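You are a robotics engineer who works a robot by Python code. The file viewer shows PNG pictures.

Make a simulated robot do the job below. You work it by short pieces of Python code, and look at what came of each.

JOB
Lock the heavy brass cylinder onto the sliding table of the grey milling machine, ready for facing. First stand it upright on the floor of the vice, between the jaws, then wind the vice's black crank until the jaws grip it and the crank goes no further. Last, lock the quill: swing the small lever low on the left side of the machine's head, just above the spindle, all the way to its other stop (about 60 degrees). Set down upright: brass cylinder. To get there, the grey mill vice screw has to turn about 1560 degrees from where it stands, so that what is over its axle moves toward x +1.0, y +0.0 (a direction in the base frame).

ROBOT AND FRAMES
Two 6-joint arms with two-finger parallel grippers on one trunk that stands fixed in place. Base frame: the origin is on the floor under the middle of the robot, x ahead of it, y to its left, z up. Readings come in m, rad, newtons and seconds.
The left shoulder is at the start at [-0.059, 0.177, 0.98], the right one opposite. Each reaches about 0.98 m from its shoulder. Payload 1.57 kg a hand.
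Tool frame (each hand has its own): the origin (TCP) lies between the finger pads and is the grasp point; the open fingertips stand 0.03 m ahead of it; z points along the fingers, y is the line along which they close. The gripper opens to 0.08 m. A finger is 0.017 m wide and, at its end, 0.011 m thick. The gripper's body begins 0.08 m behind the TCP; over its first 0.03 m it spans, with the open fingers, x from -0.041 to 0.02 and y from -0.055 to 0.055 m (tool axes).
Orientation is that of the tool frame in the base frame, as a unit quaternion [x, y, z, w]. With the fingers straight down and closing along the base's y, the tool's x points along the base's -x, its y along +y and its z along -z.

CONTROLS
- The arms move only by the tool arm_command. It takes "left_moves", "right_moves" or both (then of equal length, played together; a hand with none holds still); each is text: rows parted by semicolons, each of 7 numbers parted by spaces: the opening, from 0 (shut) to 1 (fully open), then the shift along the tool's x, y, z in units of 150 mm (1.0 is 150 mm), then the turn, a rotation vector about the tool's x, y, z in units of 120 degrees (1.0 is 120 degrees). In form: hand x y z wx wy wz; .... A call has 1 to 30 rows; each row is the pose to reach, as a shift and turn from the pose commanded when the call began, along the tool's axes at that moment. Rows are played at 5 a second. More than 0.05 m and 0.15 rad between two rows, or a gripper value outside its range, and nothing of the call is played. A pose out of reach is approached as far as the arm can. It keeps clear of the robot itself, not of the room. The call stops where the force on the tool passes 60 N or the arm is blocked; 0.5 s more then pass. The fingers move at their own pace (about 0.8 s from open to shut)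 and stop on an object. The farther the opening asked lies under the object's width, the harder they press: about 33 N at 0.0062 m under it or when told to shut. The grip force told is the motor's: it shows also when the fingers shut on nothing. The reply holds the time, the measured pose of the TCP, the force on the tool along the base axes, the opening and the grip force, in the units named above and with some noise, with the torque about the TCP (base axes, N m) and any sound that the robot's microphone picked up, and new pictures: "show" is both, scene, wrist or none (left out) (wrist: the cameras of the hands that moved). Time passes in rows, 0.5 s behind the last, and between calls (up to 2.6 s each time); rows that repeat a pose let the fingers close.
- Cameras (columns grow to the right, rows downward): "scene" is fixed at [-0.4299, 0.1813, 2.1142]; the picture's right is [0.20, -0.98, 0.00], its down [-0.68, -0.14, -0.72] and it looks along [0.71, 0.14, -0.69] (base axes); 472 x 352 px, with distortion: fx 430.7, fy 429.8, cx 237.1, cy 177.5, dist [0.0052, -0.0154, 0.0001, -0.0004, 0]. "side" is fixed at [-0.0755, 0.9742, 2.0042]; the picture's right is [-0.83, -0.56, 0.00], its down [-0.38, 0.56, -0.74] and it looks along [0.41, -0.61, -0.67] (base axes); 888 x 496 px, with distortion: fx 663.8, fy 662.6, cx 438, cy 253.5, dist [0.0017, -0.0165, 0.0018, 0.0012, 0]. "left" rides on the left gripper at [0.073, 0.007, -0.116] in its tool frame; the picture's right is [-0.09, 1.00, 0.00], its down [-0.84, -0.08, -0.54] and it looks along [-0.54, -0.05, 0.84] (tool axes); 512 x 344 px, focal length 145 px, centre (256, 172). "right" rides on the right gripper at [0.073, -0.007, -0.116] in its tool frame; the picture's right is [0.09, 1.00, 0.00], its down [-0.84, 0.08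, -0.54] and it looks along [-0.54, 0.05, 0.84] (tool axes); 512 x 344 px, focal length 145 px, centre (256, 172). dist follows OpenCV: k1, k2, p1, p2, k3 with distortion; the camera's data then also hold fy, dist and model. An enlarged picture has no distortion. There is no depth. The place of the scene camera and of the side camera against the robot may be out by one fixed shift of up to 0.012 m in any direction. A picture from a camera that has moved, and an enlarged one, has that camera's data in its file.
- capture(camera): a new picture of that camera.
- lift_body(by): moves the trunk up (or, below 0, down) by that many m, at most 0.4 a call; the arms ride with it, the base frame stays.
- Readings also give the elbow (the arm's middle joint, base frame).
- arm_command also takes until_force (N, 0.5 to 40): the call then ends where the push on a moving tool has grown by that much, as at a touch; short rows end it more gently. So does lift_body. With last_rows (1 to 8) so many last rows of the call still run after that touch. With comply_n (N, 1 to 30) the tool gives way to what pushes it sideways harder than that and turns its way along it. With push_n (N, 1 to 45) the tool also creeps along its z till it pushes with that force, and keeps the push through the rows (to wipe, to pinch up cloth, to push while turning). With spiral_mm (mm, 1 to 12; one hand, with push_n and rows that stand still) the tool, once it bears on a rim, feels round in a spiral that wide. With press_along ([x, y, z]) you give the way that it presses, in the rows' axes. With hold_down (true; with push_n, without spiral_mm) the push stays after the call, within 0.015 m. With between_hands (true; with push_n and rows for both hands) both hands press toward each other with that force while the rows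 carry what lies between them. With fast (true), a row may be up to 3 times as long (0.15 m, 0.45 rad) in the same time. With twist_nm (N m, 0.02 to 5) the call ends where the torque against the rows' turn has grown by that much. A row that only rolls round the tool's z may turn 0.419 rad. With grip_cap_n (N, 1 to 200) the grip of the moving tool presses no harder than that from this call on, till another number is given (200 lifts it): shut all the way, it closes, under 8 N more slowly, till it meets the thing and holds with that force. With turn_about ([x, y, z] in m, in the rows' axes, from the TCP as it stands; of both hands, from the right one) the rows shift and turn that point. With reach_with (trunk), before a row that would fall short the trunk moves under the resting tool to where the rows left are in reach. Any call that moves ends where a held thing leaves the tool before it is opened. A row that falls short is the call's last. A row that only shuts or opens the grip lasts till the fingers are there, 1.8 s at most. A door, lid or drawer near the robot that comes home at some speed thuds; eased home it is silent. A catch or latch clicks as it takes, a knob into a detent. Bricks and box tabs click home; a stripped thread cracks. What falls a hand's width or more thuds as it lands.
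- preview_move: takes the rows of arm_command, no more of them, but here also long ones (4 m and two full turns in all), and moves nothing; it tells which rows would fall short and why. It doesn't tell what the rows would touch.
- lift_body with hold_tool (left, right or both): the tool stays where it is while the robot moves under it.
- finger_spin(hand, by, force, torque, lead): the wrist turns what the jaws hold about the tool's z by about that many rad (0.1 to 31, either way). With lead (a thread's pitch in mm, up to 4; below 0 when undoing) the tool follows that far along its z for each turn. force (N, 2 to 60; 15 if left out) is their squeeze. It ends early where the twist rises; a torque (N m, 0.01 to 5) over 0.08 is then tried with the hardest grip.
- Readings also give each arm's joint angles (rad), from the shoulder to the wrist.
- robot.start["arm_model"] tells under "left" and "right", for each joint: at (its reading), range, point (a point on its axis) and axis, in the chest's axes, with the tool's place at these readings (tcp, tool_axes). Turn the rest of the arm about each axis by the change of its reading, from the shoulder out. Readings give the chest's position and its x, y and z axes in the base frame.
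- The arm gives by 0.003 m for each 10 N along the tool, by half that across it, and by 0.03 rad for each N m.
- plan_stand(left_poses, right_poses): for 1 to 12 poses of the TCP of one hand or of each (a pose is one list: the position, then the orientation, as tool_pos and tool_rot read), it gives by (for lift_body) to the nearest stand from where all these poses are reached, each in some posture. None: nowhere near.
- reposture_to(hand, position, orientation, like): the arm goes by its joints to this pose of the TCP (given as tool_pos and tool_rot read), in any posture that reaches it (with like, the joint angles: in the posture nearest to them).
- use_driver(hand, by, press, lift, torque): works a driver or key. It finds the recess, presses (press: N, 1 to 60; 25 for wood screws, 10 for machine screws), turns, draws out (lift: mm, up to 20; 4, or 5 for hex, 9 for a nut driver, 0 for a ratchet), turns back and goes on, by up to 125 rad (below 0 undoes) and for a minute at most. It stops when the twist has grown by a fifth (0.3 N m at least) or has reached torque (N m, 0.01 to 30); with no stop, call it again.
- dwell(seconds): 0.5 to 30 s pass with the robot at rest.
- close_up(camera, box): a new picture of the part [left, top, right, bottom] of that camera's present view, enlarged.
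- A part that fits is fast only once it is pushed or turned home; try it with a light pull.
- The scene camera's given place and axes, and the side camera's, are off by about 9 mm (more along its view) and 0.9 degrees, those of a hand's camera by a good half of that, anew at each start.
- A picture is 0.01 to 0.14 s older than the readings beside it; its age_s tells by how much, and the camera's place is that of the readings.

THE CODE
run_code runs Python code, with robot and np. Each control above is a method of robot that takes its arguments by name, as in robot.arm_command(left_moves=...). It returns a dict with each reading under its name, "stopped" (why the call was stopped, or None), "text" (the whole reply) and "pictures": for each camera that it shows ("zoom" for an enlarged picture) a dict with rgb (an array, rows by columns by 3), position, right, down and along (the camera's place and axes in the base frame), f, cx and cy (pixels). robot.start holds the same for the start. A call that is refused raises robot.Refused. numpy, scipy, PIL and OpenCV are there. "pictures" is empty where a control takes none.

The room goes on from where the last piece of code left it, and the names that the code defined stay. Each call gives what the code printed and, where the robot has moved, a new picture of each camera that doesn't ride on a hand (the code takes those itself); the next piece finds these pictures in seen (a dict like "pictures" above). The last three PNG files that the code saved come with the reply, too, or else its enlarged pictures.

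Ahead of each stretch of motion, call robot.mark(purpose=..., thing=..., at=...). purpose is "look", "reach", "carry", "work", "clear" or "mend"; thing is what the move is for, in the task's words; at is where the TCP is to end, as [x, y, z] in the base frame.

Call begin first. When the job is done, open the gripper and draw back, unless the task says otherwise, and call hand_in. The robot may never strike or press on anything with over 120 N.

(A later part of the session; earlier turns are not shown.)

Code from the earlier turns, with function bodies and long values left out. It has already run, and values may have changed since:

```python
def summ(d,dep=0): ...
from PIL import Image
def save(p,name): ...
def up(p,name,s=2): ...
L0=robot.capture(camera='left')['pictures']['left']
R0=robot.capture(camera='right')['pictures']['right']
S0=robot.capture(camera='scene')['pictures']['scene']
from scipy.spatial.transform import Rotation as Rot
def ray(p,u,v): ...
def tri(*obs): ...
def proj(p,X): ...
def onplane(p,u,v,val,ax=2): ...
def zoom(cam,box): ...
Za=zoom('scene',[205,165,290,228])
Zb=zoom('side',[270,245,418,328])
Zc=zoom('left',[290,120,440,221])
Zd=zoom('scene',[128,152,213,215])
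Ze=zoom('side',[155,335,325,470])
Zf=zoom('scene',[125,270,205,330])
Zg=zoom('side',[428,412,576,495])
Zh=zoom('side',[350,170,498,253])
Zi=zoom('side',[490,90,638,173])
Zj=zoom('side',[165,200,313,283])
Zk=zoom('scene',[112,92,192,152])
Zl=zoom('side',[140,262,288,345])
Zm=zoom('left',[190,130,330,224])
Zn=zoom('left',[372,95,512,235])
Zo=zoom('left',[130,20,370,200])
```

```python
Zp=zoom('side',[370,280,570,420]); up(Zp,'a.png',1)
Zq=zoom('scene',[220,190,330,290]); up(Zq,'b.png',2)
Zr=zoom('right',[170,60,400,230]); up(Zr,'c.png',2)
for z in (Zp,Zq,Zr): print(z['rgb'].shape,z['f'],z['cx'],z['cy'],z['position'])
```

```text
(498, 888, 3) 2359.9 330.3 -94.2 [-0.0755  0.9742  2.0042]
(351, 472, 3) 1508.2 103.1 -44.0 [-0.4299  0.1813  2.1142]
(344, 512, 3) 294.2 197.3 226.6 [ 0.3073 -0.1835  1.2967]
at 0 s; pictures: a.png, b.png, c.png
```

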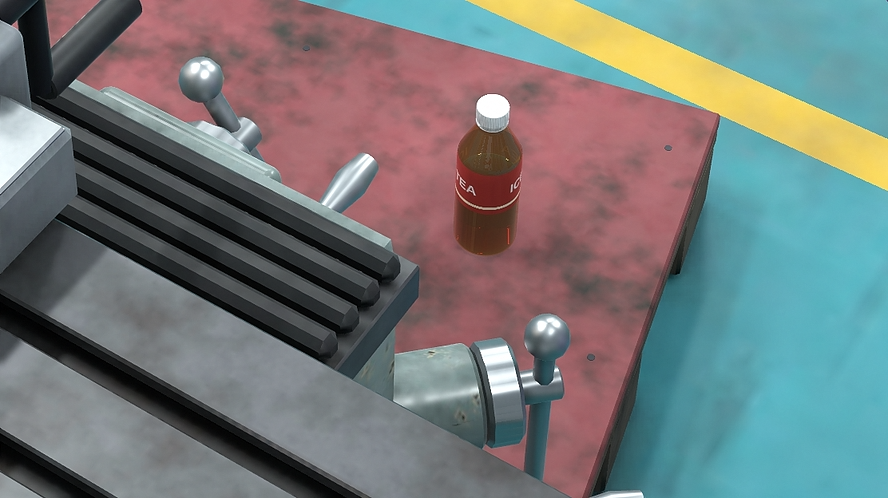

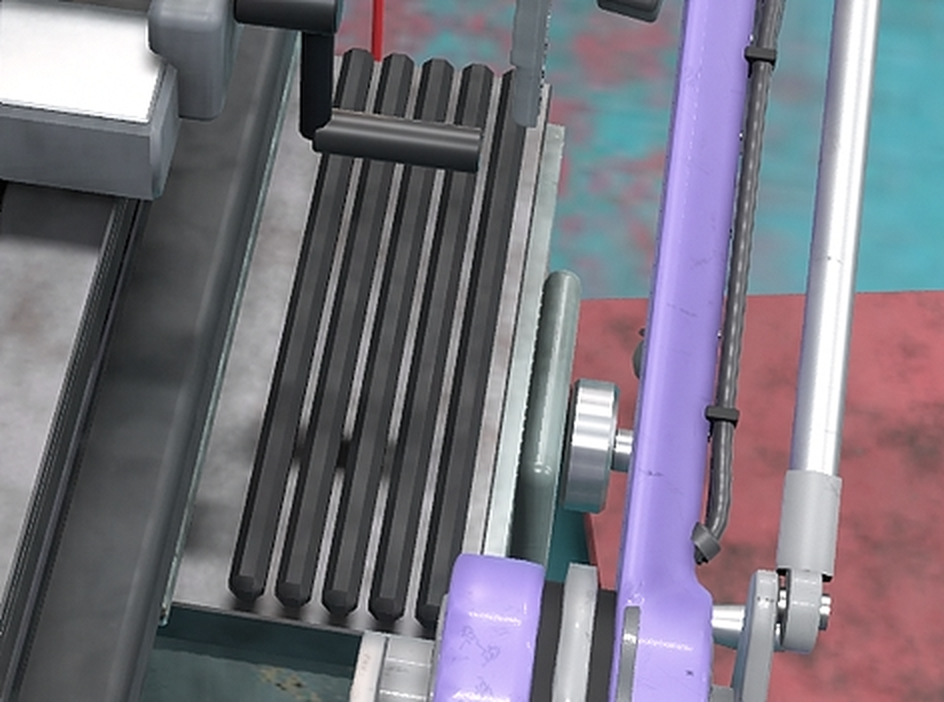

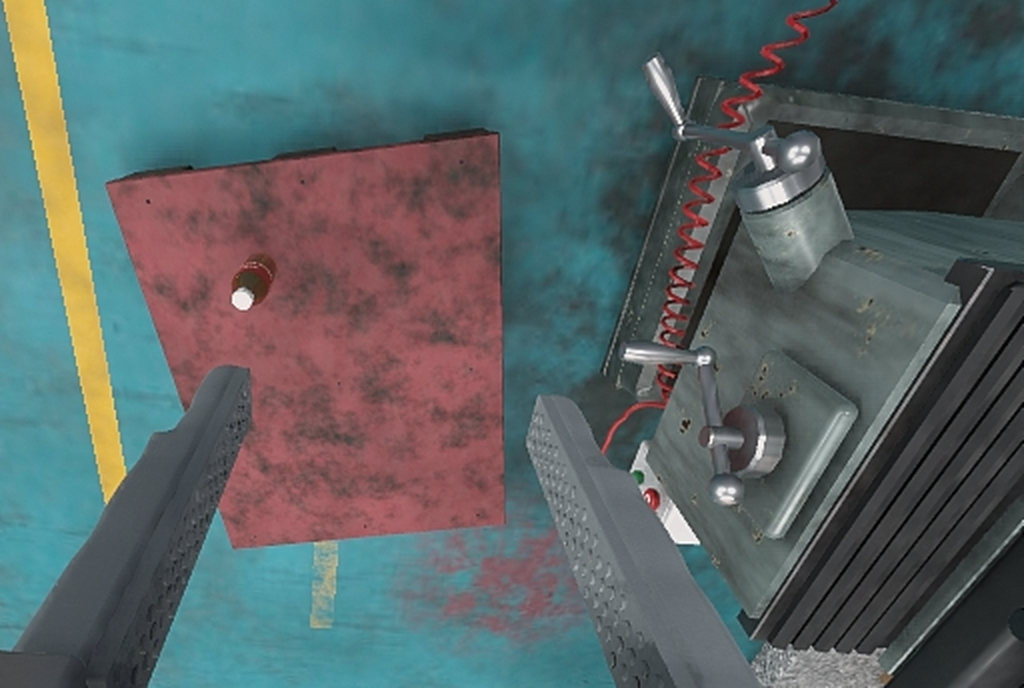

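```python
from scipy.optimize import least_squares
for z in (Za,Zd,Zf,Zk,Zq,S0): z['cam']='scene'
for z in (Zb,Ze,Zg,Zh,Zi,Zj,Zl,Zp): z['cam']='side'
for z in (Zc,Zm,Zn,Zo,L0): z['cam']='left'
for z in (Zr,R0): z['cam']='right'
def h(p,u,v,s=2): return (p,u/s,v/s)
OBS={
'cap':[(Zp,492,103),h(Zo,223,426),h(Zr,242,299)],
'matA':[(Zp,719,114),h(Zo,108,347),h(Zr,106,184)],
'matB':[(Zb,403,62),h(Zr,233,548)],
'matC':[h(Zm,567,361),h(Zr,505,524)],
'matD':[h(Zo,441,215),h(Zr,498,135)],
'n1':[(Zp,668,148),h(Zo,148,356),h(Zr,148,202)],
'n2':[(Zp,591,357),h(Zo,276,306),h(Zr,303,182)],
'ball1':[(Zb,791,343),h(Zm,440,125),h(Zr,726,489)],
'ball2':[(Zp,547,337),h(Zo,463,84),h(Zr,797,151)],
'yl1':[h(Zm,300,613),h(Zr,310,629),h(S0,1099,570,3)],
'yl2':[h(Zm,337,610),h(Zr,333,628),h(S0,1068,568,3)],
'cov':[(Zp,419,266),h(Zo,605,130),h(Zr,993,267)],
'cov2':[h(Za,902,413),h(Zm,638,448)],
'cov3':[h(Za,924,478),h(Zm,612,401)],
'hub':[h(Za,568,287),h(Zc,486,467)],
'vn':[h(Za,262,468),(Zb,556,426),h(Zn,667,165)],
'vf':[h(Za,358,117),(Zb,178,228),h(Zc,684,643)],
'mj_f+':[h(Zd,602,128),(Ze,364,24)],
'mj_n+':[h(Zd,454,474),(Ze,616,177)],
'mj_n-':[h(Zd,486,477),(Ze,631,161)],
'fj_f+':[h(Zd,347,97),(Ze,220,147)],
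'fj_f-':[h(Zd,379,99),(Ze,238,131)],
'fj_n+':[h(Zd,182,439),(Ze,476,314)],
'fj_n-':[h(Zd,215,442),(Ze,492,297)],
'fl_n':[h(Zd,232,497),(Ze,505,323)],
'bolt':[h(Zd,517,652),(Ze,692,239)],
'cyl':[h(Zf,458,219),(Zg,442,184)],
'D1':[h(Zf,519,219),(Zg,468,137)],
'D2':[h(Zf,496,260),(Zg,496,166)],
'lball':[(Zj,705,112),h(Zk,473,244)],
'lhub':[(Zj,372,369),h(Zk,323,277)],
'mill':[(Zl,440,438),h(Zk,542,686)],
}
def toolpt(r,hand,v): return np.array(r[hand+'_tool_pos'])+Rot.from_quat(r[hand+'_tool_rot']).apply(v)
s=robot.start
KN=[(toolpt(s,'left',[-.0085,-.04,.03]),[(Zh,508,319),h(Zm,260,293)]),
(toolpt(s,'left',[.0085,-.04,.03]),[(Zh,550,336),h(Zm,238,202)]),
(toolpt(s,'left',[.0085,.04,.03]),[(Zh,408,474),h(Za,880,479),h(Zm,780,155)]),
(toolpt(s,'left',[-.0085,.04,.03]),[h(Zm,775,250)]),
(toolpt(s,'right',[-.0085,-.04,.03]),[(Zi,420,397),h(Zr,252,420)]),
(toolpt(s,'right',[.0085,-.04,.03]),[(Zi,460,411),h(Zr,249,368)]),
(toolpt(s,'right',[.0085,.04,.03]),[h(Zr,539,395)]),
(toolpt(s,'right',[-.0085,.04,.03]),[h(Zr,527,445)]),
]
LEVEL=[['matA','matB','matC','matD','n1','n2'],['vn','vf','fl_n'],['mj_f+','mj_n+','mj_n-','fj_f+','fj_f-','fj_n+','fj_n-'],['cyl','D1','D2']]
CAMS=['scene','side','left','right']
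CORR={c:np.zeros(6) for c in CAMS}
def fix(p,c=None):
    c=CORR[p['cam']] if c is None else c
    M=np.array([p['right'],p['down'],p['along']],float).T
    M2=M@Rot.from_rotvec(c[3:]).as_matrix()
    q={k:v for k,v in p.items()}
    q['position']=np.array(p['position'])+M@c[:3]; q['right'],q['down'],q['along']=M2.T
    return q
def sig(p): return 0.0006 if p['cam'] in('scene','side') else 0.003
def angres(q,u,v,X):
    o,d=ray(q,u,v); e=(X-o); dist=np.linalg.norm(e); e=e/dist
    return np.cross(d,e),dist
def BA(verbose=True):
    names=list(OBS)
    X0=np.array([tri(*[(fix(p),u,v) for p,u,v in OBS[n]])[0] for n in names])
    def res(x,rep=False):
        C={c:x[6*i:6*i+6] for i,c in enumerate(CAMS)}
        P=dict(zip(names,x[24:].reshape(-1,3)));r=[];cache={}
        def F(p):
            if id(p) not in cache: cache[id(p)]=fix(p,C[p['cam']])
            return cache[id(p)]
        for c in CAMS:
            sp,sr=(0.009,0.012) if c in('scene','side') else (0.004,0.007)
            r+=list(C[c][:3]/sp)+list(C[c][3:]/sr)
        for n in names:
            ee=[]
            for p,u,v in OBS[n]:
                e,dist=angres(F(p),u,v,P[n]); r+=list(e/(sig(p)*(3 if p is S0 else 1))); ee.append(round(np.linalg.norm(e)*dist*1000,1))
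            if rep: print(n,P[n],[float(a) for a in ee])
        for X,ob in KN:
            ee=[]
            for p,u,v in ob:
                e,dist=angres(F(p),u,v,X); r+=list(e*dist/0.001); ee.append(round(np.linalg.norm(e)*dist*1000,1))
            if rep: print('kn',X,[float(a) for a in ee])
        for g in LEVEL:
            zs=np.array([P[n][2] for n in g]); r+=list((zs-zs.mean())/0.0005)
        r+=[P['yl1'][2]/0.002,P['yl2'][2]/0.002]
        return np.array(r)
    x0=np.concatenate([CORR[c] for c in CAMS]+[X0.ravel()])
    so=least_squares(res,x0,loss='soft_l1',f_scale=2,x_scale=0.01)
    for i,c in enumerate(CAMS): CORR[c]=so.x[6*i:6*i+6]; print(c,CORR[c])
    if verbose: res(so.x,True)
    return dict(zip(names,so.x[24:].reshape(-1,3)))
P=BA()
```

```text
scene [-0.003   0.     -0.0037  0.0161  0.0037  0.0126]
side [-0.0046  0.0044 -0.0011 -0.0041  0.0062  0.0048]
left [-0.0033 -0.0039  0.0011  0.007  -0.0038  0.0002]
right [-0.0013 -0.005  -0.0046 -0.0015  0.0137 -0.0054]
cap [ 0.6512 -0.4002  0.319 ] [0.7, 0.8, 3.3]
matA [ 0.5263 -0.6848  0.1196] [0.2, 0.2, 1.1]
matB [ 1.403  -0.4879  0.1196] [0.5, 4.0]
matC [1.2482 0.2123 0.1196] [0.1, 0.1]
matD [0.3733 0.0146 0.1196] [1.2, 1.2]
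n1 [ 0.5496 -0.6115  0.1196] [0.3, 1.5, 1.1]
n2 [ 0.486  -0.3272  0.1196] [0.3, 0.5, 1.9]
ball1 [0.5796 0.1447 0.8779] [0.2, 0.5, 0.4]
ball2 [0.3187 0.1371 0.7858] [0.2, 0.4, 0.2]
yl1 [ 1.8378 -0.2861 -0.0001] [2.8, 3.6, 1.6]
yl2 [ 1.831  -0.2153  0.    ] [2.4, 1.1, 1.3]
cov [0.3663 0.2207 0.9107] [0.3, 0.8, 1.0]
cov2 [0.737  0.2218 0.9088] [0.0, 0.0]
cov3 [0.7119 0.211  0.9041] [0.1, 0.3]
hub [0.5504 0.3156 1.135 ] [0.3, 0.3]
vn [0.4761 0.3917 1.1221] [0.2, 0.3, 0.4]
vf [0.6251 0.3923 1.1223] [0.1, 0.3, 0.4]
mj_f+ [0.6272 0.5852 1.1446] [0.0, 0.0]
mj_n+ [0.4738 0.5847 1.1447] [0.2, 0.1]
mj_n- [0.4741 0.5751 1.1447] [0.3, 0.1]
fj_f+ [0.6271 0.6675 1.1447] [0.1, 0.0]
fj_f- [0.6275 0.6574 1.1447] [0.2, 0.1]
fj_n+ [0.4739 0.6665 1.1446] [0.3, 0.2]
fj_n- [0.4744 0.6569 1.1446] [0.3, 0.1]
fl_n [0.4748 0.6549 1.1222] [0.5, 0.3]
bolt [0.4562 0.5665 1.0919] [0.3, 0.2]
cyl [0.1379 0.4923 1.1492] [0.3, 0.2]
D1 [0.1393 0.4782 1.1496] [0.6, 0.4]
D2 [0.1294 0.4808 1.1492] [0.2, 0.2]
lball [0.4208 0.5705 1.4945] [0.1, 0.1]
lhub [0.4671 0.6301 1.4466] [0.1, 0.1]
mill [0.552  0.6316 1.2554] [0.0, 0.1]
kn [0.4924 0.1374 1.1522] [0.5, 0.6]
kn [0.4754 0.1374 1.1522] [0.5, 0.7]
kn [0.4754 0.2174 1.1522] [1.2, 0.2, 0.3]
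kn [0.4924 0.2174 1.1522] [0.6]
kn [ 0.3881 -0.2162  1.1515] [0.2, 0.3]
kn [ 0.3711 -0.2162  1.1515] [0.3, 0.5]
kn [ 0.3713 -0.1362  1.1515] [0.4]
kn [ 0.3883 -0.1362  1.1515] [0.4]
at 0 s; pictures: none, as the robot has not moved
```

```python
from PIL import ImageDraw
def overlay(p,polys,name,s=2,cam=None):
    if cam: p['cam']=cam
    q=fix(p); im=Image.fromarray(np.asarray(p['rgb']).astype(np.uint8)); im=im.resize((im.width*s,im.height*s),Image.LANCZOS); d=ImageDraw.Draw(im)
    for pl in polys:
        pts=[tuple(proj(q,X)*s) for X in pl]
        d.line(pts,fill=(0,255,0),width=1)
    im.save(name)
def circ(c,r,ax=2,n=48):
    t=np.linspace(0,2*np.pi,n+1); o=[i for i in range(3) if i!=ax]; X=np.tile(np.array(c,float),(n+1,1)); X[:,o[0]]+=r*np.cos(t); X[:,o[1]]+=r*np.sin(t); return X
def T(*ob): return tri(*[(fix(p),u,v) for p,u,v in ob])
print('handle end',T(h(Za,789,517),(Zb,666,210)))
print('handle root',T(h(Za,530,486),(Zb,530,355),h(Zc,335,274)))
print('tnut',onplane(fix(S0),453/3,1025/3,1.08),'step',onplane(fix(S0),405/3,872/3,1.095),onplane(fix(S0),325/3,920/3,1.095),'clamp',onplane(fix(S0),437/3,710/3,1.09),onplane(fix(S0),408/3,785/3,1.09))
SD0=robot.capture(camera='side')['pictures']['side']; SD0['cam']='side'
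# cable
sc=np.array([(335,50),(270,135),(200,250),(130,370),(75,450),(35,540),(17,610),(25,690),(50,770),(66,820)])/3
tt=np.linspace(0,len(sc)-1,300); scd=np.c_[np.interp(tt,range(len(sc)),sc[:,0]),np.interp(tt,range(len(sc)),sc[:,1])]
for u,v in [(232,50),(212,140),(190,230),(170,310),(152,400),(135,490)]:
    best=min((T((SD0,u,v),(S0,a,b)) for a,b in scd),key=lambda r:r[1][0]); print('cable',best)
c=P['cyl']
pl=[circ([c[0],c[1],c[2]-0.003],0.025),circ([c[0],c[1],c[2]-0.075],0.025)]
overlay(Zf,pl,'a.png'); overlay(Zg,pl,'b.png',1)
m=P['mill']
overlay(Zk,[circ([m[0],m[1],z],0.025) for z in (1.30,1.33)]+[circ([m[0],m[1],1.42],0.055)]+[circ(P['lhub'],0.0125,0),circ(P['lhub']+[0.018,0,0],0.0125,0),circ(P['lball'],0.0125,0)],'c.png')
```

```text
handle end (array([0.5506, 0.2462, 1.0504]), [0.0001, 0.0001])
handle root (array([0.5486, 0.3243, 1.0507]), [0.0006, 0.0015, 0.0017])
tnut [0.0261 0.4983 1.08  ] step [0.1494 0.5845 1.095 ] [0.0906 0.6364 1.095 ] clamp [0.3378 0.6223 1.09  ] [0.2443 0.6182 1.09  ]
cable (array([0.3814, 0.621 , 1.7398]), [0.0, 0.0])
cable (array([0.3675, 0.6745, 1.6807]), [0.0003, 0.0003])
cable (array([0.3606, 0.7261, 1.6167]), [0.0007, 0.0007])
cable (array([0.3535, 0.7739, 1.5569]), [0.0007, 0.0007])
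cable (array([0.3437, 0.8263, 1.4894]), [0.0002, 0.0002])
cable (array([0.3286, 0.8811, 1.4247]), [0.0003, 0.0003])
at 0 s; pictures: a.png, b.png, c.png
```

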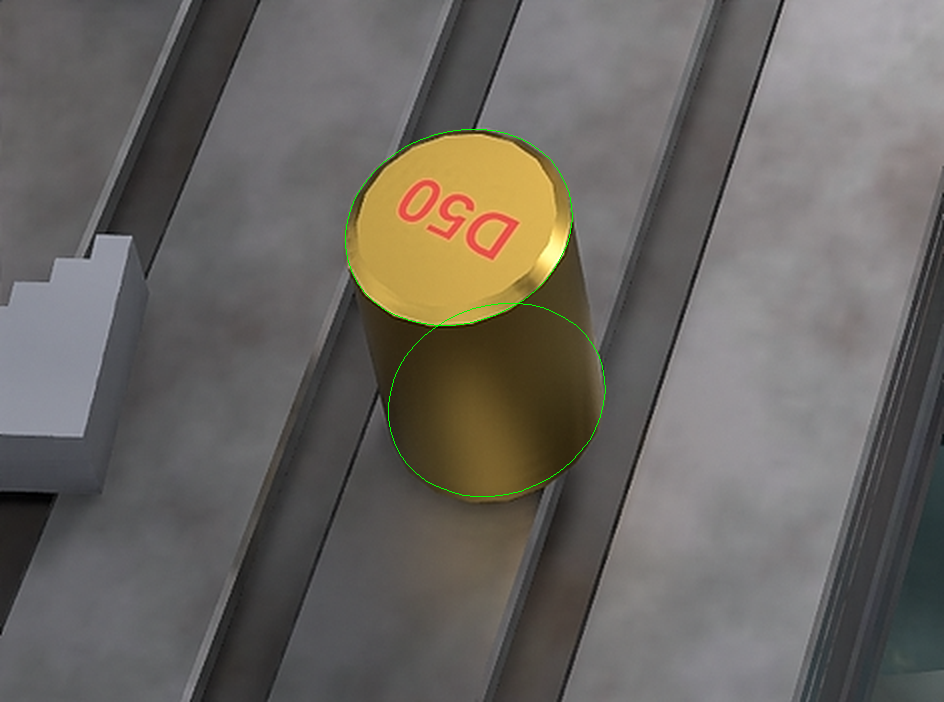

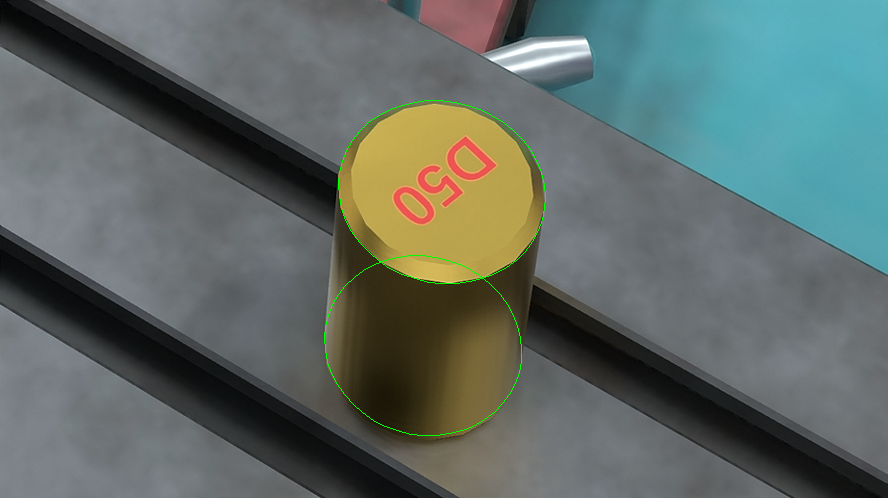

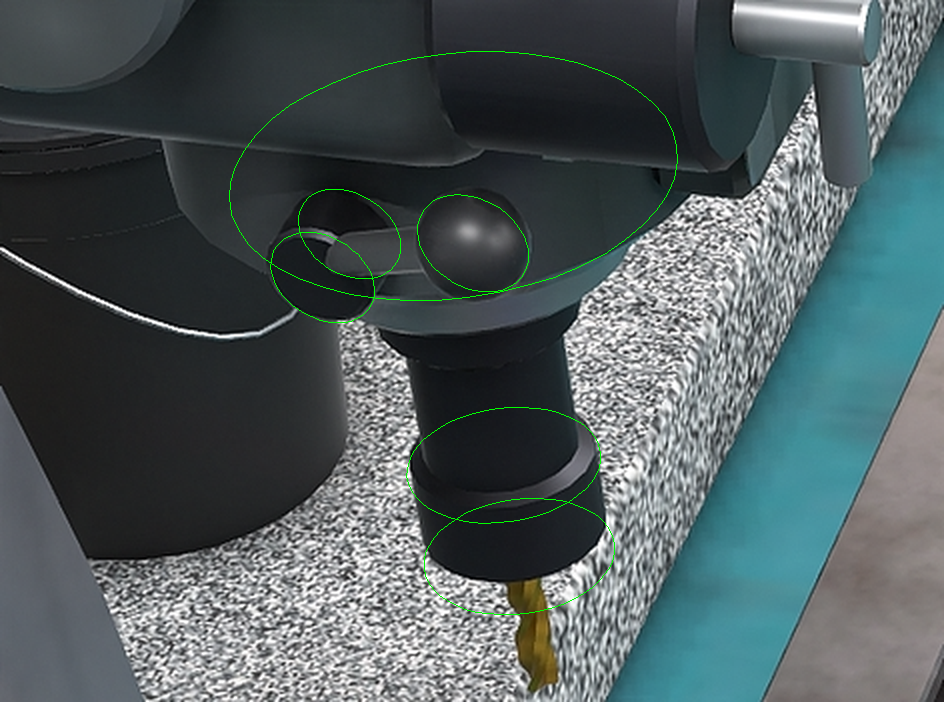

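```python
from scipy.spatial.transform import Slerp
from scipy.interpolate import CubicSpline
last=robot.start
CMD={'left':[np.array(last['left_tool_pos']),Rot.from_quat(last['left_tool_rot'])]}
RNG=np.array(robot.start['arm_model']['left']['range'])
def ik(pos,R,r=None):
    r=r or last
    C=np.array(r['chest axes']).T; c0=np.array(r['chest position'])
    p=C.T@(np.array(pos)-c0); M=C.T@R.as_matrix()
    w=p-0.22*M[:,2]-[0.03,0.1766,0]
    q1=np.arctan2(w[1],w[0]); rr=np.hypot(w[0],w[1])-0.1; z=w[2]; d=np.hypot(rr,z); a,b=0.3432,0.3168
    th=np.arctan2(rr,z)
    q2=th-np.arccos(np.clip((a*a+d*d-b*b)/(2*a*d),-1,1)); q4=th+np.arccos(np.clip((b*b+d*d-a*a)/(2*b*d),-1,1))
    N=Rot.from_rotvec([0,0,-q1]).as_matrix()@M
    T0=np.array([[0,0,1],[0,1,0],[-1,0,0]],float)
    e=Rot.from_matrix(N@T0.T).as_euler('XYX')
    return np.array([q1,q2,q4,-e[0],e[1],-e[2],d])
def ori(yaw,pitch,roll=0):
    T0=Rot.from_matrix(np.array([[0,0,1],[0,1,0],[-1,0,0]],float))
    return Rot.from_euler('ZYX',[yaw,pitch,roll],degrees=True)*T0
print(ik(*CMD['left']))
def rows(path,hand='left'):
    p0,R0=CMD[hand]; out=[]
    for g,p,R in path:
        d=R0.inv().apply(np.array(p)-p0)/0.15; w=(R0.inv()*R).as_rotvec()/np.radians(120)
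        out.append(' '.join(f'{x:.5f}' for x in [g,*d,*w]))
    return '; '.join(out)
def brief(r):
    print('t',r['time'],'stop',r['stopped'],'pos',r['left_tool_pos'],'F',r['left_contact_force'],'T',r['left_torque'],'w',r['left_width'],'gf',r['left_grasp_force'])
def go(path,quiet=False,**kw):
    global last
    r=robot.arm_command(left_moves=rows(path),**kw); last=r
    if r['stopped'] is None: CMD['left']=[np.array(path[-1][1],float),path[-1][2]]
    else: CMD['left']=[np.array(r['left_tool_pos']),Rot.from_quat(r['left_tool_rot'])]
    if quiet: brief(r)
    else: print(r['text'])
    return r
def bez(pts,t):
    pts=[np.array(p,float) for p in pts]
    while len(pts)>1: pts=[a*(1-t)+b*t for a,b in zip(pts[:-1],pts[1:])]
    return pts[0]
def curve(pts,Ra,Rb,n,g0,g1=None,ease=0.5,rspan=(0,1)):
    g1=g0 if g1 is None else g1
    tt=np.linspace(0,1,400); X=np.array([bez(pts,t) for t in tt]); L=np.r_[0,np.cumsum(np.linalg.norm(np.diff(X,axis=0),axis=1))]
    sl=Slerp([0,1],Rot.concatenate([Ra,Rb])); out=[]
    for i in range(1,n+1):
        u=i/n; u=(1-ease)*u+ease*(3*u*u-2*u**3)
        p=np.array([np.interp(u*L[-1],L,X[:,k]) for k in range(3)])
        out.append((g0+(g1-g0)*u,p,sl(np.clip((u-rspan[0])/(rspan[1]-rspan[0]),0,1))))
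    return out
def check(path,every=1):
    p0,R0=CMD['left']
    for i,(g,p,R) in enumerate(path):
        if i%every==0 or i==len(path)-1: print(i,round(g,2),p,'step %.3f %.3f'%(np.linalg.norm(p-p0),(R0.inv()*R).magnitude()),np.round(ik(p,R),2))
        p0,R0=p,R
    print(robot.preview_move(left_moves=rows(path))['text'])
G=np.array([P['cyl'][0],P['cyl'][1],1.128])
for yaw in (0,15,30,45):
    for pit in (30,40): print(yaw,pit,ik(G,ori(yaw,pit)))
for yaw in (0,15,30):
    for pit in (30,40): print('place',yaw,pit,ik([0.5505,0.628,1.182],ori(yaw,pit)))
```

```text
[ 0.0023  0.3173  0.9886  0.0004  1.4189 -0.0024  0.6232]
0 30 [ 1.6774 -0.2657  1.8078  1.1971  1.6701 -1.6096  0.3367]
0 40 [ 1.624  -0.2898  1.6902  1.0239  1.6162 -1.5984  0.3628]
15 30 [ 1.6731 -0.4333  1.7412  1.1909  1.4396 -1.4765  0.3077]
15 40 [ 1.6117 -0.4316  1.633   1.0114  1.4058 -1.4224  0.3392]
30 30 [ 1.6096 -0.6048  1.6393  1.1421  1.1582 -1.3077  0.2873]
30 40 [ 1.5471 -0.5691  1.5535  0.9472  1.1584 -1.2004  0.3227]
45 30 [ 1.4535 -0.75    1.5262  0.9845  0.8123 -1.0252  0.2778]
45 40 [ 1.4098 -0.6799  1.4704  0.7709  0.8813 -0.8623  0.3147]
place 0 30 [ 0.89    0.5314  1.3262  1.1058  0.9442 -1.2847  0.6086]
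place 0 40 [ 0.8677  0.6347  1.1458  0.8979  0.9854 -1.156   0.6386]
place 15 30 [ 0.8242  0.4103  1.3839  0.9464  0.6802 -1.018   0.5835]
place 15 40 [ 0.8099  0.5025  1.226   0.7247  0.7742 -0.8455  0.6174]
place 30 30 [ 0.7391  0.3477  1.4002  0.544   0.4612 -0.5121  0.5709]
place 30 40 [ 0.7366  0.4405  1.2498  0.3935  0.6179 -0.3814  0.6068]
at 0 s; pictures: none, as the robot has not moved
```

```python
Rg=ori(30,35)
pre=G+np.array([-0.026,-0.015,0.062])
path=curve([CMD['left'][0],[0.36,0.33,1.27],[0.10,0.46,1.27],pre],CMD['left'][1],Rg,16,1.0,rspan=(0,0.93))
check(path)
```

```text
0 1.0 [0.4727 0.1907 1.1897] step 0.019 0.043 [ 0.03  0.25  1.   -0.01  1.38 -0.01  0.62]
1 1.0 [0.4577 0.2073 1.1985] step 0.024 0.055 [ 0.06  0.17  1.   -0.01  1.33 -0.01  0.6 ]
2 1.0 [0.4388 0.2267 1.2079] step 0.029 0.065 [ 0.1   0.08  1.   -0.01  1.28 -0.03  0.59]
3 1.0 [0.4163 0.248  1.2174] step 0.032 0.074 [ 0.16 -0.02  1.   -0.01  1.21 -0.05  0.58]
4 1.0 [0.3906 0.2706 1.2263] step 0.035 0.081 [ 0.23 -0.12  1.    0.    1.14 -0.08  0.56]
5 1.0 [0.3621 0.294  1.2342] step 0.038 0.086 [ 0.32 -0.22  0.99  0.04  1.07 -0.14  0.54]
6 1.0 [0.3316 0.3177 1.2407] step 0.039 0.089 [ 0.44 -0.33  0.98  0.1   1.   -0.23  0.52]
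7 1.0 [0.2998 0.3412 1.2455] step 0.040 0.091 [ 0.59 -0.42  0.98  0.21  0.94 -0.37  0.51]
8 1.0 [0.2673 0.3642 1.2483] step 0.040 0.091 [ 0.77 -0.5   0.98  0.36  0.91 -0.57  0.49]
9 1.0 [0.2349 0.3862 1.249 ] step 0.039 0.089 [ 0.99 -0.57  1.    0.55  0.93 -0.8   0.47]
10 1.0 [0.2037 0.4071 1.2473] step 0.038 0.086 [ 1.22 -0.61  1.03  0.74  1.01 -1.02  0.45]
11 1.0 [0.1744 0.4265 1.2428] step 0.035 0.081 [ 1.43 -0.64  1.09  0.88  1.11 -1.17  0.43]
12 1.0 [0.1483 0.4441 1.2352] step 0.032 0.074 [ 1.59 -0.64  1.17  0.98  1.21 -1.27  0.41]
13 1.0 [0.1271 0.4594 1.2236] step 0.029 0.065 [ 1.71 -0.64  1.26  1.05  1.27 -1.33  0.39]
14 1.0 [0.114  0.4711 1.2075] step 0.024 0.016 [ 1.75 -0.62  1.34  1.07  1.31 -1.35  0.37]
15 1.0 [0.1119 0.4773 1.19  ] step 0.019 0.000 [ 1.75 -0.61  1.4   1.07  1.3  -1.34  0.35]
left hand would fall short: row 10, 11, 12, 13, 14, 15, 16 (row 10: the arm would meet the robot's body; short by 0.032 m and 0.07 rad; another posture of the arm reaches the last pose; with reach_with the robot looks for a place from which the rows are in reach)
at 0 s; pictures: scene, side
```

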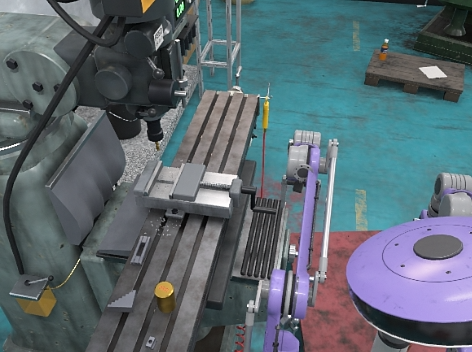

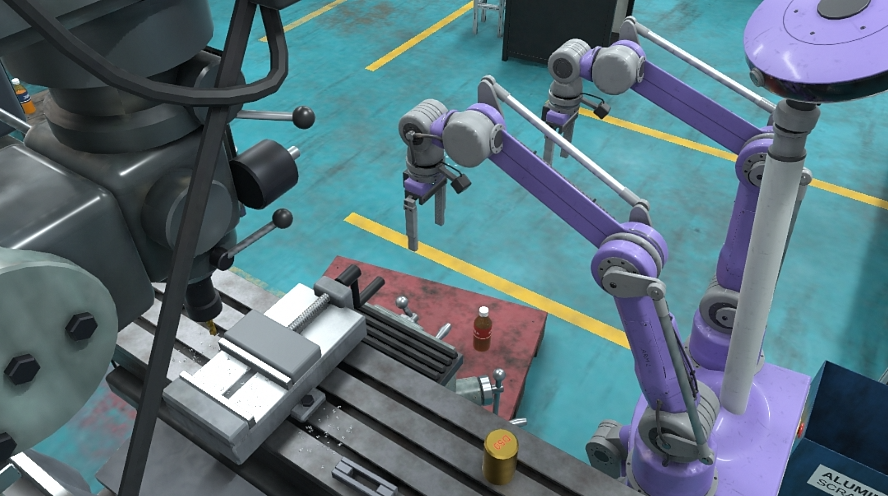

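```python
def mk(yaw,pit,n=17):
    Rg=ori(yaw,pit); d=np.array([np.cos(np.radians(yaw)),np.sin(np.radians(yaw)),0])
    pre=G-0.015*d+[0,0,0.06]
    return curve([CMD['left'][0],[0.40,0.42,1.27],[0.115,0.49,1.27],pre],CMD['left'][1],Rg,n,1.0,rspan=(0,0.93)),Rg
for yaw in (15,8,0,-10):
    for pit in (35,42):
        pa,Rg=mk(yaw,pit); pa2=pa+[(1,(pa[-1][1]+G)/2,Rg),(1,G,Rg)]
        print(yaw,pit,min(ik(p,R)[1] for g,p,R in pa2).round(2),robot.preview_move(left_moves=rows(pa2))['text'])
```

```text
15 35 -0.45 left hand would fall short: row 10, 11, 12, 13, 14, 15, 16, 17, 18, 19 (row 10: the arm would meet the robot's body; short by 0.03 m and 0.052 rad; the last pose is in reach with the trunk moved by -0.1 m; with reach_with the robot looks for a place from which the rows are in reach)
15 42 -0.43 left hand would fall short: row 10, 11, 12, 13, 14, 15, 16, 17, 18, 19 (row 10: the arm would meet the robot's body; short by 0.014 m and 0.017 rad; the last pose is in reach with the trunk moved by -0.15 m; with reach_with the robot looks for a place from which the rows are in reach)
8 35 -0.4 left hand would fall short: row 10, 11, 12, 13, 14, 15, 16, 17, 18, 19 (row 10: the arm would meet the robot's body; short by 0.029 m and 0.052 rad; the last pose is in reach with the trunk moved by 0.05 m; with reach_with the robot looks for a place from which the rows are in reach)
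8 42 -0.37 left hand would fall short: row 10, 11, 12, 13, 14, 15, 16, 17, 18, 19 (row 10: the arm would meet the robot's body; short by 0.004 m and 0.0 rad; the last pose is in reach with the trunk moved by -0.15 m; with reach_with the robot looks for a place from which the rows are in reach)
0 35 -0.34 left hand would fall short: row 10, 11, 12, 13, 14, 15, 16, 17, 18, 19 (row 10: the arm would meet the robot's body; short by 0.006 m and 0.017 rad; another posture of the arm reaches the last pose; with reach_with the robot looks for a place from which the rows are in reach)
0 42 -0.31 left hand would fall short: row 13, 14, 15, 16, 17, 18, 19 (row 13: the arm would meet the robot's body; short by 0.029 m and 0.052 rad; another posture of the arm reaches the last pose; with reach_with the robot looks for a place from which the rows are in reach)
-10 35 -0.27 every row is in reach
-10 42 -0.25 every row is in reach
at 0 s; pictures: scene, side
```

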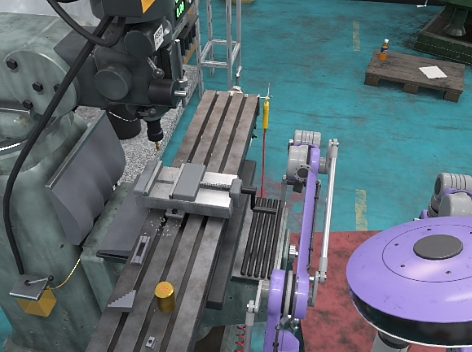

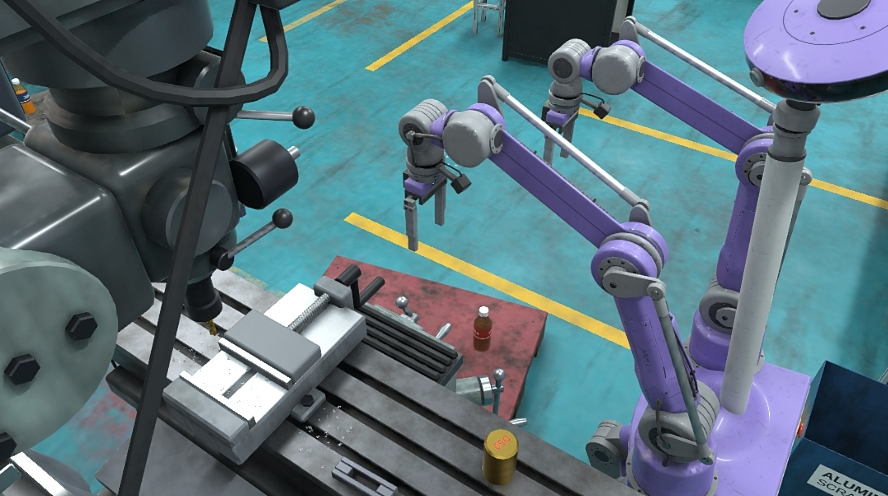

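```python
PIT=38
Rg=ori(-12,PIT); d=np.array([np.cos(np.radians(-12)),np.sin(np.radians(-12)),0])
pre=G-0.005*d+[0,0,0.058]
path=curve([CMD['left'][0],[0.40,0.42,1.25],[0.13,0.495,1.25],pre],CMD['left'][1],Rg,17,1.0,rspan=(0,0.93))
tx=robot.preview_move(left_moves=rows(path+[(1,(pre+G)/2,Rg),(1,G,Rg)]))['text']; print(tx)
if 'every row' in tx:
    robot.mark(purpose='reach',thing='brass cylinder',at=[float(x) for x in G])
    r=go(path,show='wrist'); L1=r['pictures']['left']; L1['cam']='left'
    c=P['cyl']; pl=[circ([c[0],c[1],c[2]-0.003],0.025),circ([c[0],c[1],c[2]-0.077],0.025)]
    Z1=zoom('left',[166,60,346,200]); overlay(Z1,pl,'a.png',cam='left')
    print(ik(*CMD['left']))
```

```text
every row is in reach
time: 3.9
left_tool_pos: [0.1323, 0.4916, 1.1857]
left_tool_rot: [0.095, 0.894, -0.045, 0.435]
left_contact_force: [0.2, 0.8, 0.2]
left_torque: [-0.04, -0.04, 0.02]
left_width: 0.08
left_grasp_force: 0.0
left_joint angles: [1.656, -0.188, 0.0, 1.562, 1.038, 1.808, -1.749]
left_elbow: [-0.0031, 0.1135, 1.3135]
right_tool_pos: [0.3797, -0.1762, 1.1815]
right_tool_rot: [0.001, 1.0, 0.0, 0.0]
right_contact_force: [-0.2, -0.4, -0.5]
right_torque: [-0.01, 0.02, -0.03]
right_width: 0.0798
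right_grasp_force: 0.1
right_joint angles: [0.0, -0.044, 0.0, 1.114, 0.0, 1.419, 0.0]
right_elbow: [-0.0195, -0.1763, 1.319]
left joints allow a turn about the tool's z of: [1.222, -4.712]
trunk travel left (down, up): [-0.263, 0.064]
chest position: [-0.0877, -0.0003, 0.9836]
chest axes: [[0.9885, 0.0, -0.1513], [0.0, 1.0, 0.0], [0.1513, 0.0, 0.9885]]
[ 1.6571 -0.1827  1.5575  1.0398  1.81   -1.7452  0.426 ]
at 4 s; pictures: scene, side, a.png
```

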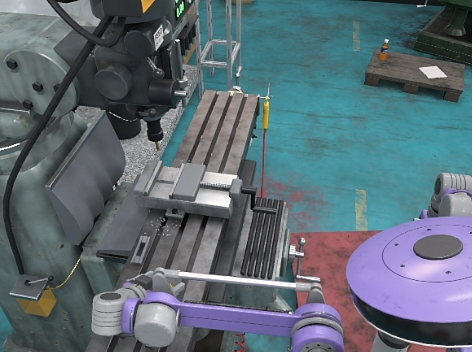

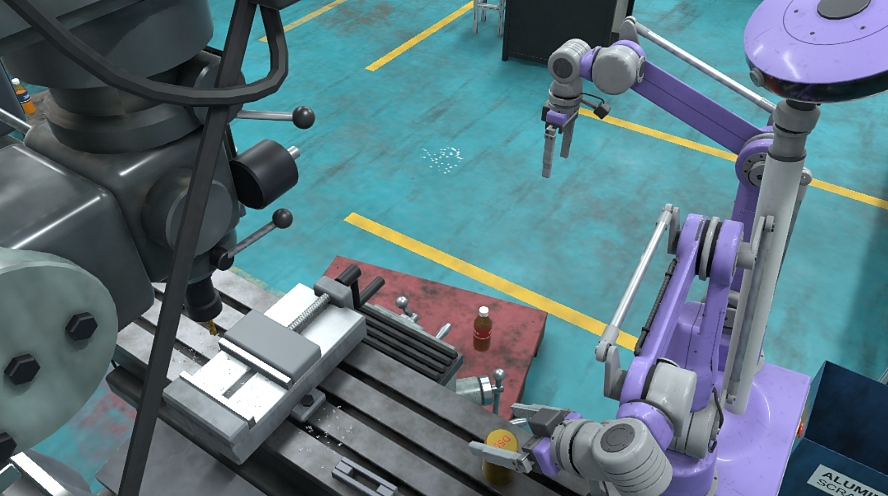

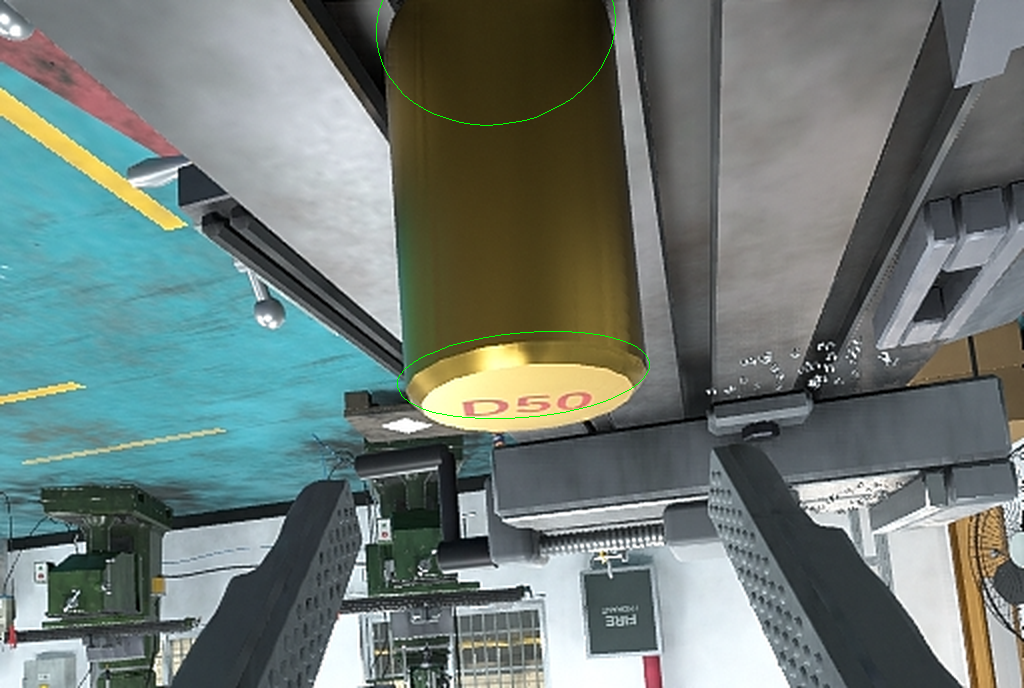

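```python
OBS['D1'].append(h(Z1,466,418)); OBS['D2'].append(h(Z1,462,402)); OBS['ball1'].append(h(Z1,269,313)); OBS['cov'].append(h(Z1,180,205)); OBS['hub'].append(h(Z1,439,556))
OBS['hend']=[h(Za,789,517),(Zb,666,210),h(Z1,356,466)]
Z2=zoom('side',[440,395,588,478]); Z2['cam']='side'
def fingers(r,w=None):
    w=r['left_width'] if w is None else w; out=[]
    for sg in (1,-1):
        out.append([toolpt(r,'left',v) for v in ([.0085,sg*w/2,-.05],[.0085,sg*w/2,.03],[-.0085,sg*w/2,.03],[-.0085,sg*w/2,-.05])])
    return out
P=BA()
overlay(Z2,fingers(last),'a.png',1)
```

```text
scene [-0.0036 -0.0013 -0.0023  0.0154  0.0043  0.015 ]
side [-0.0061  0.0029 -0.0002 -0.0051  0.0073  0.0057]
left [-0.0036 -0.0037  0.0006  0.0081 -0.0029  0.0016]
right [-0.0016 -0.0048 -0.005  -0.0007  0.0152 -0.0034]
cap [ 0.6491 -0.3979  0.3211] [0.7, 0.7, 3.3]
matA [ 0.5238 -0.6811  0.1224] [0.3, 0.9, 1.3]
matB [ 1.3985 -0.4856  0.1224] [0.5, 4.2]
matC [1.245  0.2131 0.1224] [0.2, 0.2]
matD [0.3721 0.0166 0.1225] [1.2, 1.2]
n1 [ 0.5471 -0.6081  0.1224] [0.3, 1.1, 1.2]
n2 [ 0.4841 -0.3245  0.1225] [0.4, 0.6, 1.8]
ball1 [0.5789 0.1453 0.8795] [0.2, 0.3, 0.9, 2.2]
ball2 [0.3184 0.138  0.787 ] [0.1, 0.2, 0.1]
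yl1 [ 1.8343 -0.2854 -0.0001] [3.5, 3.4, 2.3]
yl2 [ 1.8277 -0.2148  0.    ] [2.3, 1.7, 2.1]
cov [0.3662 0.2216 0.9119] [0.4, 0.3, 1.1, 2.1]
cov2 [0.7358 0.2217 0.9099] [0.1, 0.1]
cov3 [0.7113 0.2111 0.9046] [0.1, 0.2]
hub [0.55   0.3152 1.1358] [0.5, 0.1, 1.8]
vn [0.4762 0.3917 1.1228] [0.3, 0.2, 0.2]
vf [0.625  0.3921 1.123 ] [0.1, 0.3, 0.5]
mj_f+ [0.6275 0.5846 1.1454] [0.1, 0.1]
mj_n+ [0.4743 0.5844 1.1455] [0.2, 0.1]
mj_n- [0.4747 0.5748 1.1455] [0.3, 0.2]
fj_f+ [0.6276 0.6669 1.1454] [0.0, 0.0]
fj_f- [0.628  0.6568 1.1454] [0.3, 0.2]
fj_n+ [0.4746 0.6661 1.1454] [0.2, 0.1]
fj_n- [0.4751 0.6566 1.1454] [0.3, 0.1]
fl_n [0.4755 0.6545 1.123 ] [0.5, 0.3]
bolt [0.4567 0.5663 1.0928] [0.3, 0.2]
cyl [0.1386 0.4928 1.1506] [0.4, 0.2]
D1 [0.14   0.4788 1.1509] [0.5, 0.4, 0.1]
D2 [0.1301 0.4815 1.1506] [0.4, 0.1, 0.1]
lball [0.4217 0.57   1.4949] [0.1, 0.1]
lhub [0.468  0.6295 1.447 ] [0.1, 0.2]
mill [0.5527 0.6311 1.256 ] [0.1, 0.1]
hend [0.5505 0.246  1.0507] [0.3, 0.3, 2.7]
kn [0.4924 0.1374 1.1522] [0.5, 0.8]
kn [0.4754 0.1374 1.1522] [0.6, 0.8]
kn [0.4754 0.2174 1.1522] [1.2, 0.2, 0.4]
kn [0.4924 0.2174 1.1522] [0.5]
kn [ 0.3881 -0.2162  1.1515] [0.5, 0.3]
kn [ 0.3711 -0.2162  1.1515] [0.4, 0.4]
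kn [ 0.3713 -0.1362  1.1515] [0.5]
kn [ 0.3883 -0.1362  1.1515] [0.5]
at 4 s; pictures: a.png
```

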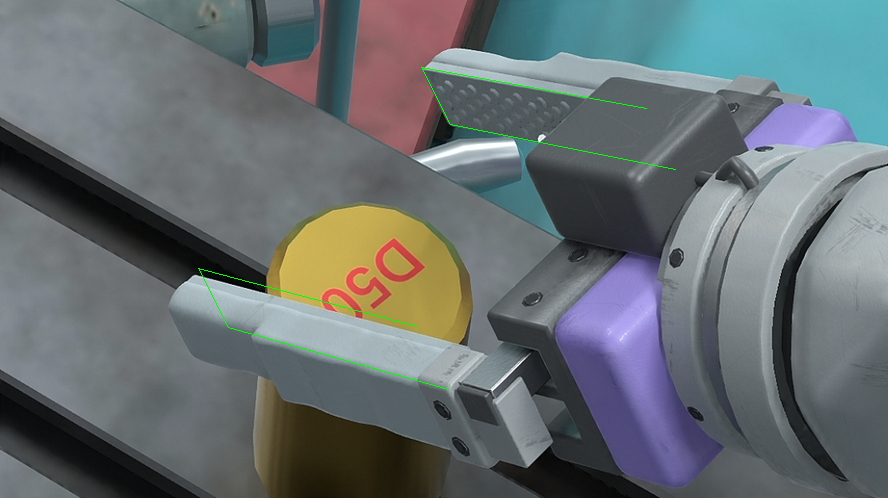

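```python
G=np.array([0.139,0.4937,1.128])
path=curve([CMD['left'][0],G],Rg,Rg,4,1.0,0.9)+[(0,G,Rg),(0,G,Rg)]
r=go(path,show='wrist'); L2=r['pictures']['left']; L2['cam']='left'; rgrasp=r
c=P['cyl']; pl=[circ([c[0],c[1],c[2]-0.003],0.025),circ([c[0],c[1],c[2]-0.077],0.025)]
Z3=zoom('left',[146,70,366,230]); overlay(Z3,pl,'a.png',cam='left')
```

```text
time: 6.2
left_tool_pos: [0.1381, 0.4924, 1.1288]
left_tool_rot: [0.095, 0.894, -0.046, 0.435]
left_contact_force: [0.4, 0.4, 0.1]
left_mean force: [-0.03, 0.24, -0.14]
left_torque: [-0.05, 0.02, -0.02]
left_width: 0.0488
left_grasp_force: 32.5
left_joint angles: [1.618, -0.176, 0.0, 1.74, 1.044, 1.775, -1.726]
left_elbow: [-0.006, 0.1185, 1.3115]
right_tool_pos: [0.3797, -0.1762, 1.1815]
right_tool_rot: [0.001, 1.0, 0.0, 0.0]
right_contact_force: [-0.3, 0.3, -0.2]
right_mean force: [-0.21, -0.21, -0.11]
right_torque: [-0.02, -0.05, 0.02]
right_width: 0.0798
right_grasp_force: 0.0
right_joint angles: [0.0, -0.044, 0.0, 1.114, 0.0, 1.419, 0.0]
right_elbow: [-0.0195, -0.1763, 1.319]
left joints allow a turn about the tool's z of: [1.222, -4.712]
trunk travel left (down, up): [-0.263, 0.064]
chest position: [-0.0877, -0.0003, 0.9836]
chest axes: [[0.9885, 0.0, -0.1513], [0.0, 1.0, 0.0], [0.1513, 0.0, 0.9885]]
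at 6 s; pictures: scene, side, a.png
```

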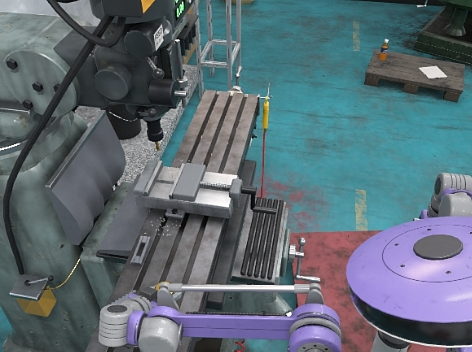

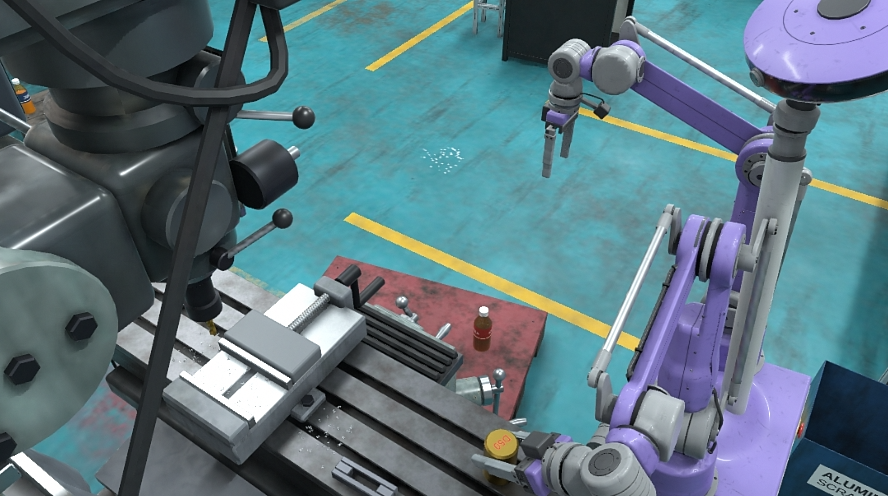

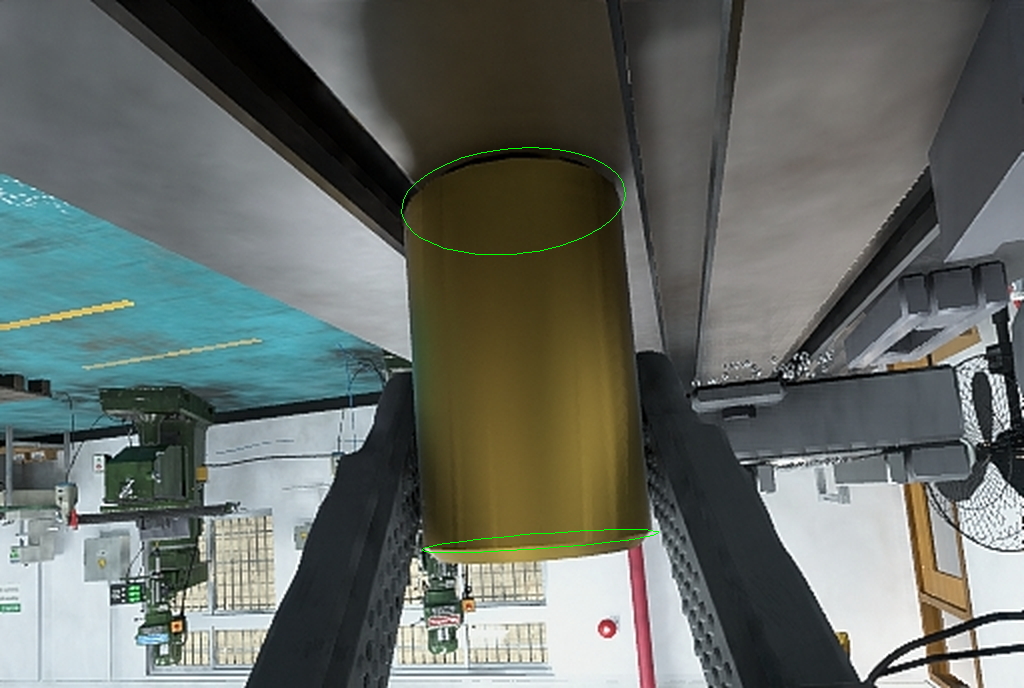

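```python
Rp=ori(12,PIT)
A=np.array([0.44,0.622,1.208])
path=curve([G,G+[0,0,0.11],[0.27,0.62,1.215],A],Rg,Rp,17,0.0,ease=0.85,rspan=(0.35,1))
tx=robot.preview_move(left_moves=rows(path+[(0,np.array([0.55,0.625,1.195]),Rp),(0,np.array([0.55,0.628,1.17]),Rp)]))['text']; print(tx)
print(np.array([p for g,p,R in path]))
if 'every row' in tx:
    robot.mark(purpose='carry',thing='brass cylinder',at=[0.551,0.628,1.18])
    r=go(path,show='wrist'); L3=r['pictures']['left']; L3['cam']='left'
    def cylmodel(r):
        R0=Rot.from_quat(rgrasp['left_tool_rot']); p0=np.array(rgrasp['left_tool_pos']); c=P['cyl']
        return [[toolpt(r,'left',R0.inv().apply(X-p0)) for X in circ([c[0],c[1],c[2]-dz],0.025)] for dz in (0.003,0.076)]
    def jaws(): return [[P['fj_n-'],P['fj_f-'],P['fj_f+'],P['fj_n+'],P['fj_n-'],P['fl_n']],[P['mj_f+'],P['mj_n+'],P['mj_n-']],[P['mill'],P['mill']+[0,0,0.05]]]
    Z4=zoom('left',[146,80,366,260]); overlay(Z4,cylmodel(r)+jaws(),'a.png',cam='left')
    Z5=zoom('side',[170,280,450,460]); overlay(Z5,cylmodel(r)+fingers(r)+[[toolpt(r,'left',v) for v in ([-.041,.02,-.08],[-.041,-.02,-.08],[-.041,-.02,-.12],[-.041,.02,-.12],[-.041,.02,-.08])]],'b.png',1,cam='side')
```

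```text
every row is in reach
[[0.1392 0.4939 1.1345]
 [0.1405 0.4951 1.1468]
 [0.1449 0.4991 1.1633]
 [0.155  0.5077 1.1805]
 [0.1714 0.5207 1.1948]
 [0.1928 0.5361 1.2047]
 [0.2175 0.5521 1.2106]
 [0.2445 0.5677 1.2137]
 [0.2728 0.5818 1.2148]
 [0.3016 0.594  1.2146]
 [0.33   0.604  1.2136]
 [0.3571 0.6114 1.2122]
 [0.382  0.6166 1.2109]
 [0.4036 0.6197 1.2097]
 [0.421  0.6213 1.2088]
 [0.4335 0.6219 1.2083]
 [0.44   0.622  1.208 ]]
time: 10.7
left_tool_pos: [0.4398, 0.623, 1.2077]
left_tool_rot: [-0.094, 0.894, 0.044, 0.435]
left_contact_force: [0.0, -0.5, -13.0]
left_torque: [-0.01, 0.0, 0.0]
left_width: 0.0488
left_grasp_force: 32.6
left_joint angles: [0.99, 0.244, 0.0, 1.326, 0.902, 0.922, -1.087]
left_elbow: [0.0382, 0.2447, 1.3019]
right_tool_pos: [0.3798, -0.175, 1.1812]
right_tool_rot: [0.001, 1.0, -0.001, 0.0]
right_contact_force: [-0.6, 0.1, -0.1]
right_torque: [-0.01, -0.02, 0.02]
right_width: 0.0798
right_grasp_force: 0.1
right_joint angles: [0.0, -0.044, 0.0, 1.114, 0.0, 1.419, 0.0]
right_elbow: [-0.0195, -0.1763, 1.319]
left joints allow a turn about the tool's z of: [1.92, -4.014]
trunk travel left (down, up): [-0.263, 0.064]
chest position: [-0.0879, 0.0004, 0.9836]
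chest axes: [[0.9884, -0.0001, -0.1518], [0.0, 1.0, -0.0008], [0.1518, 0.0008, 0.9884]]
at 11 s; pictures: scene, side, a.png, b.png
```

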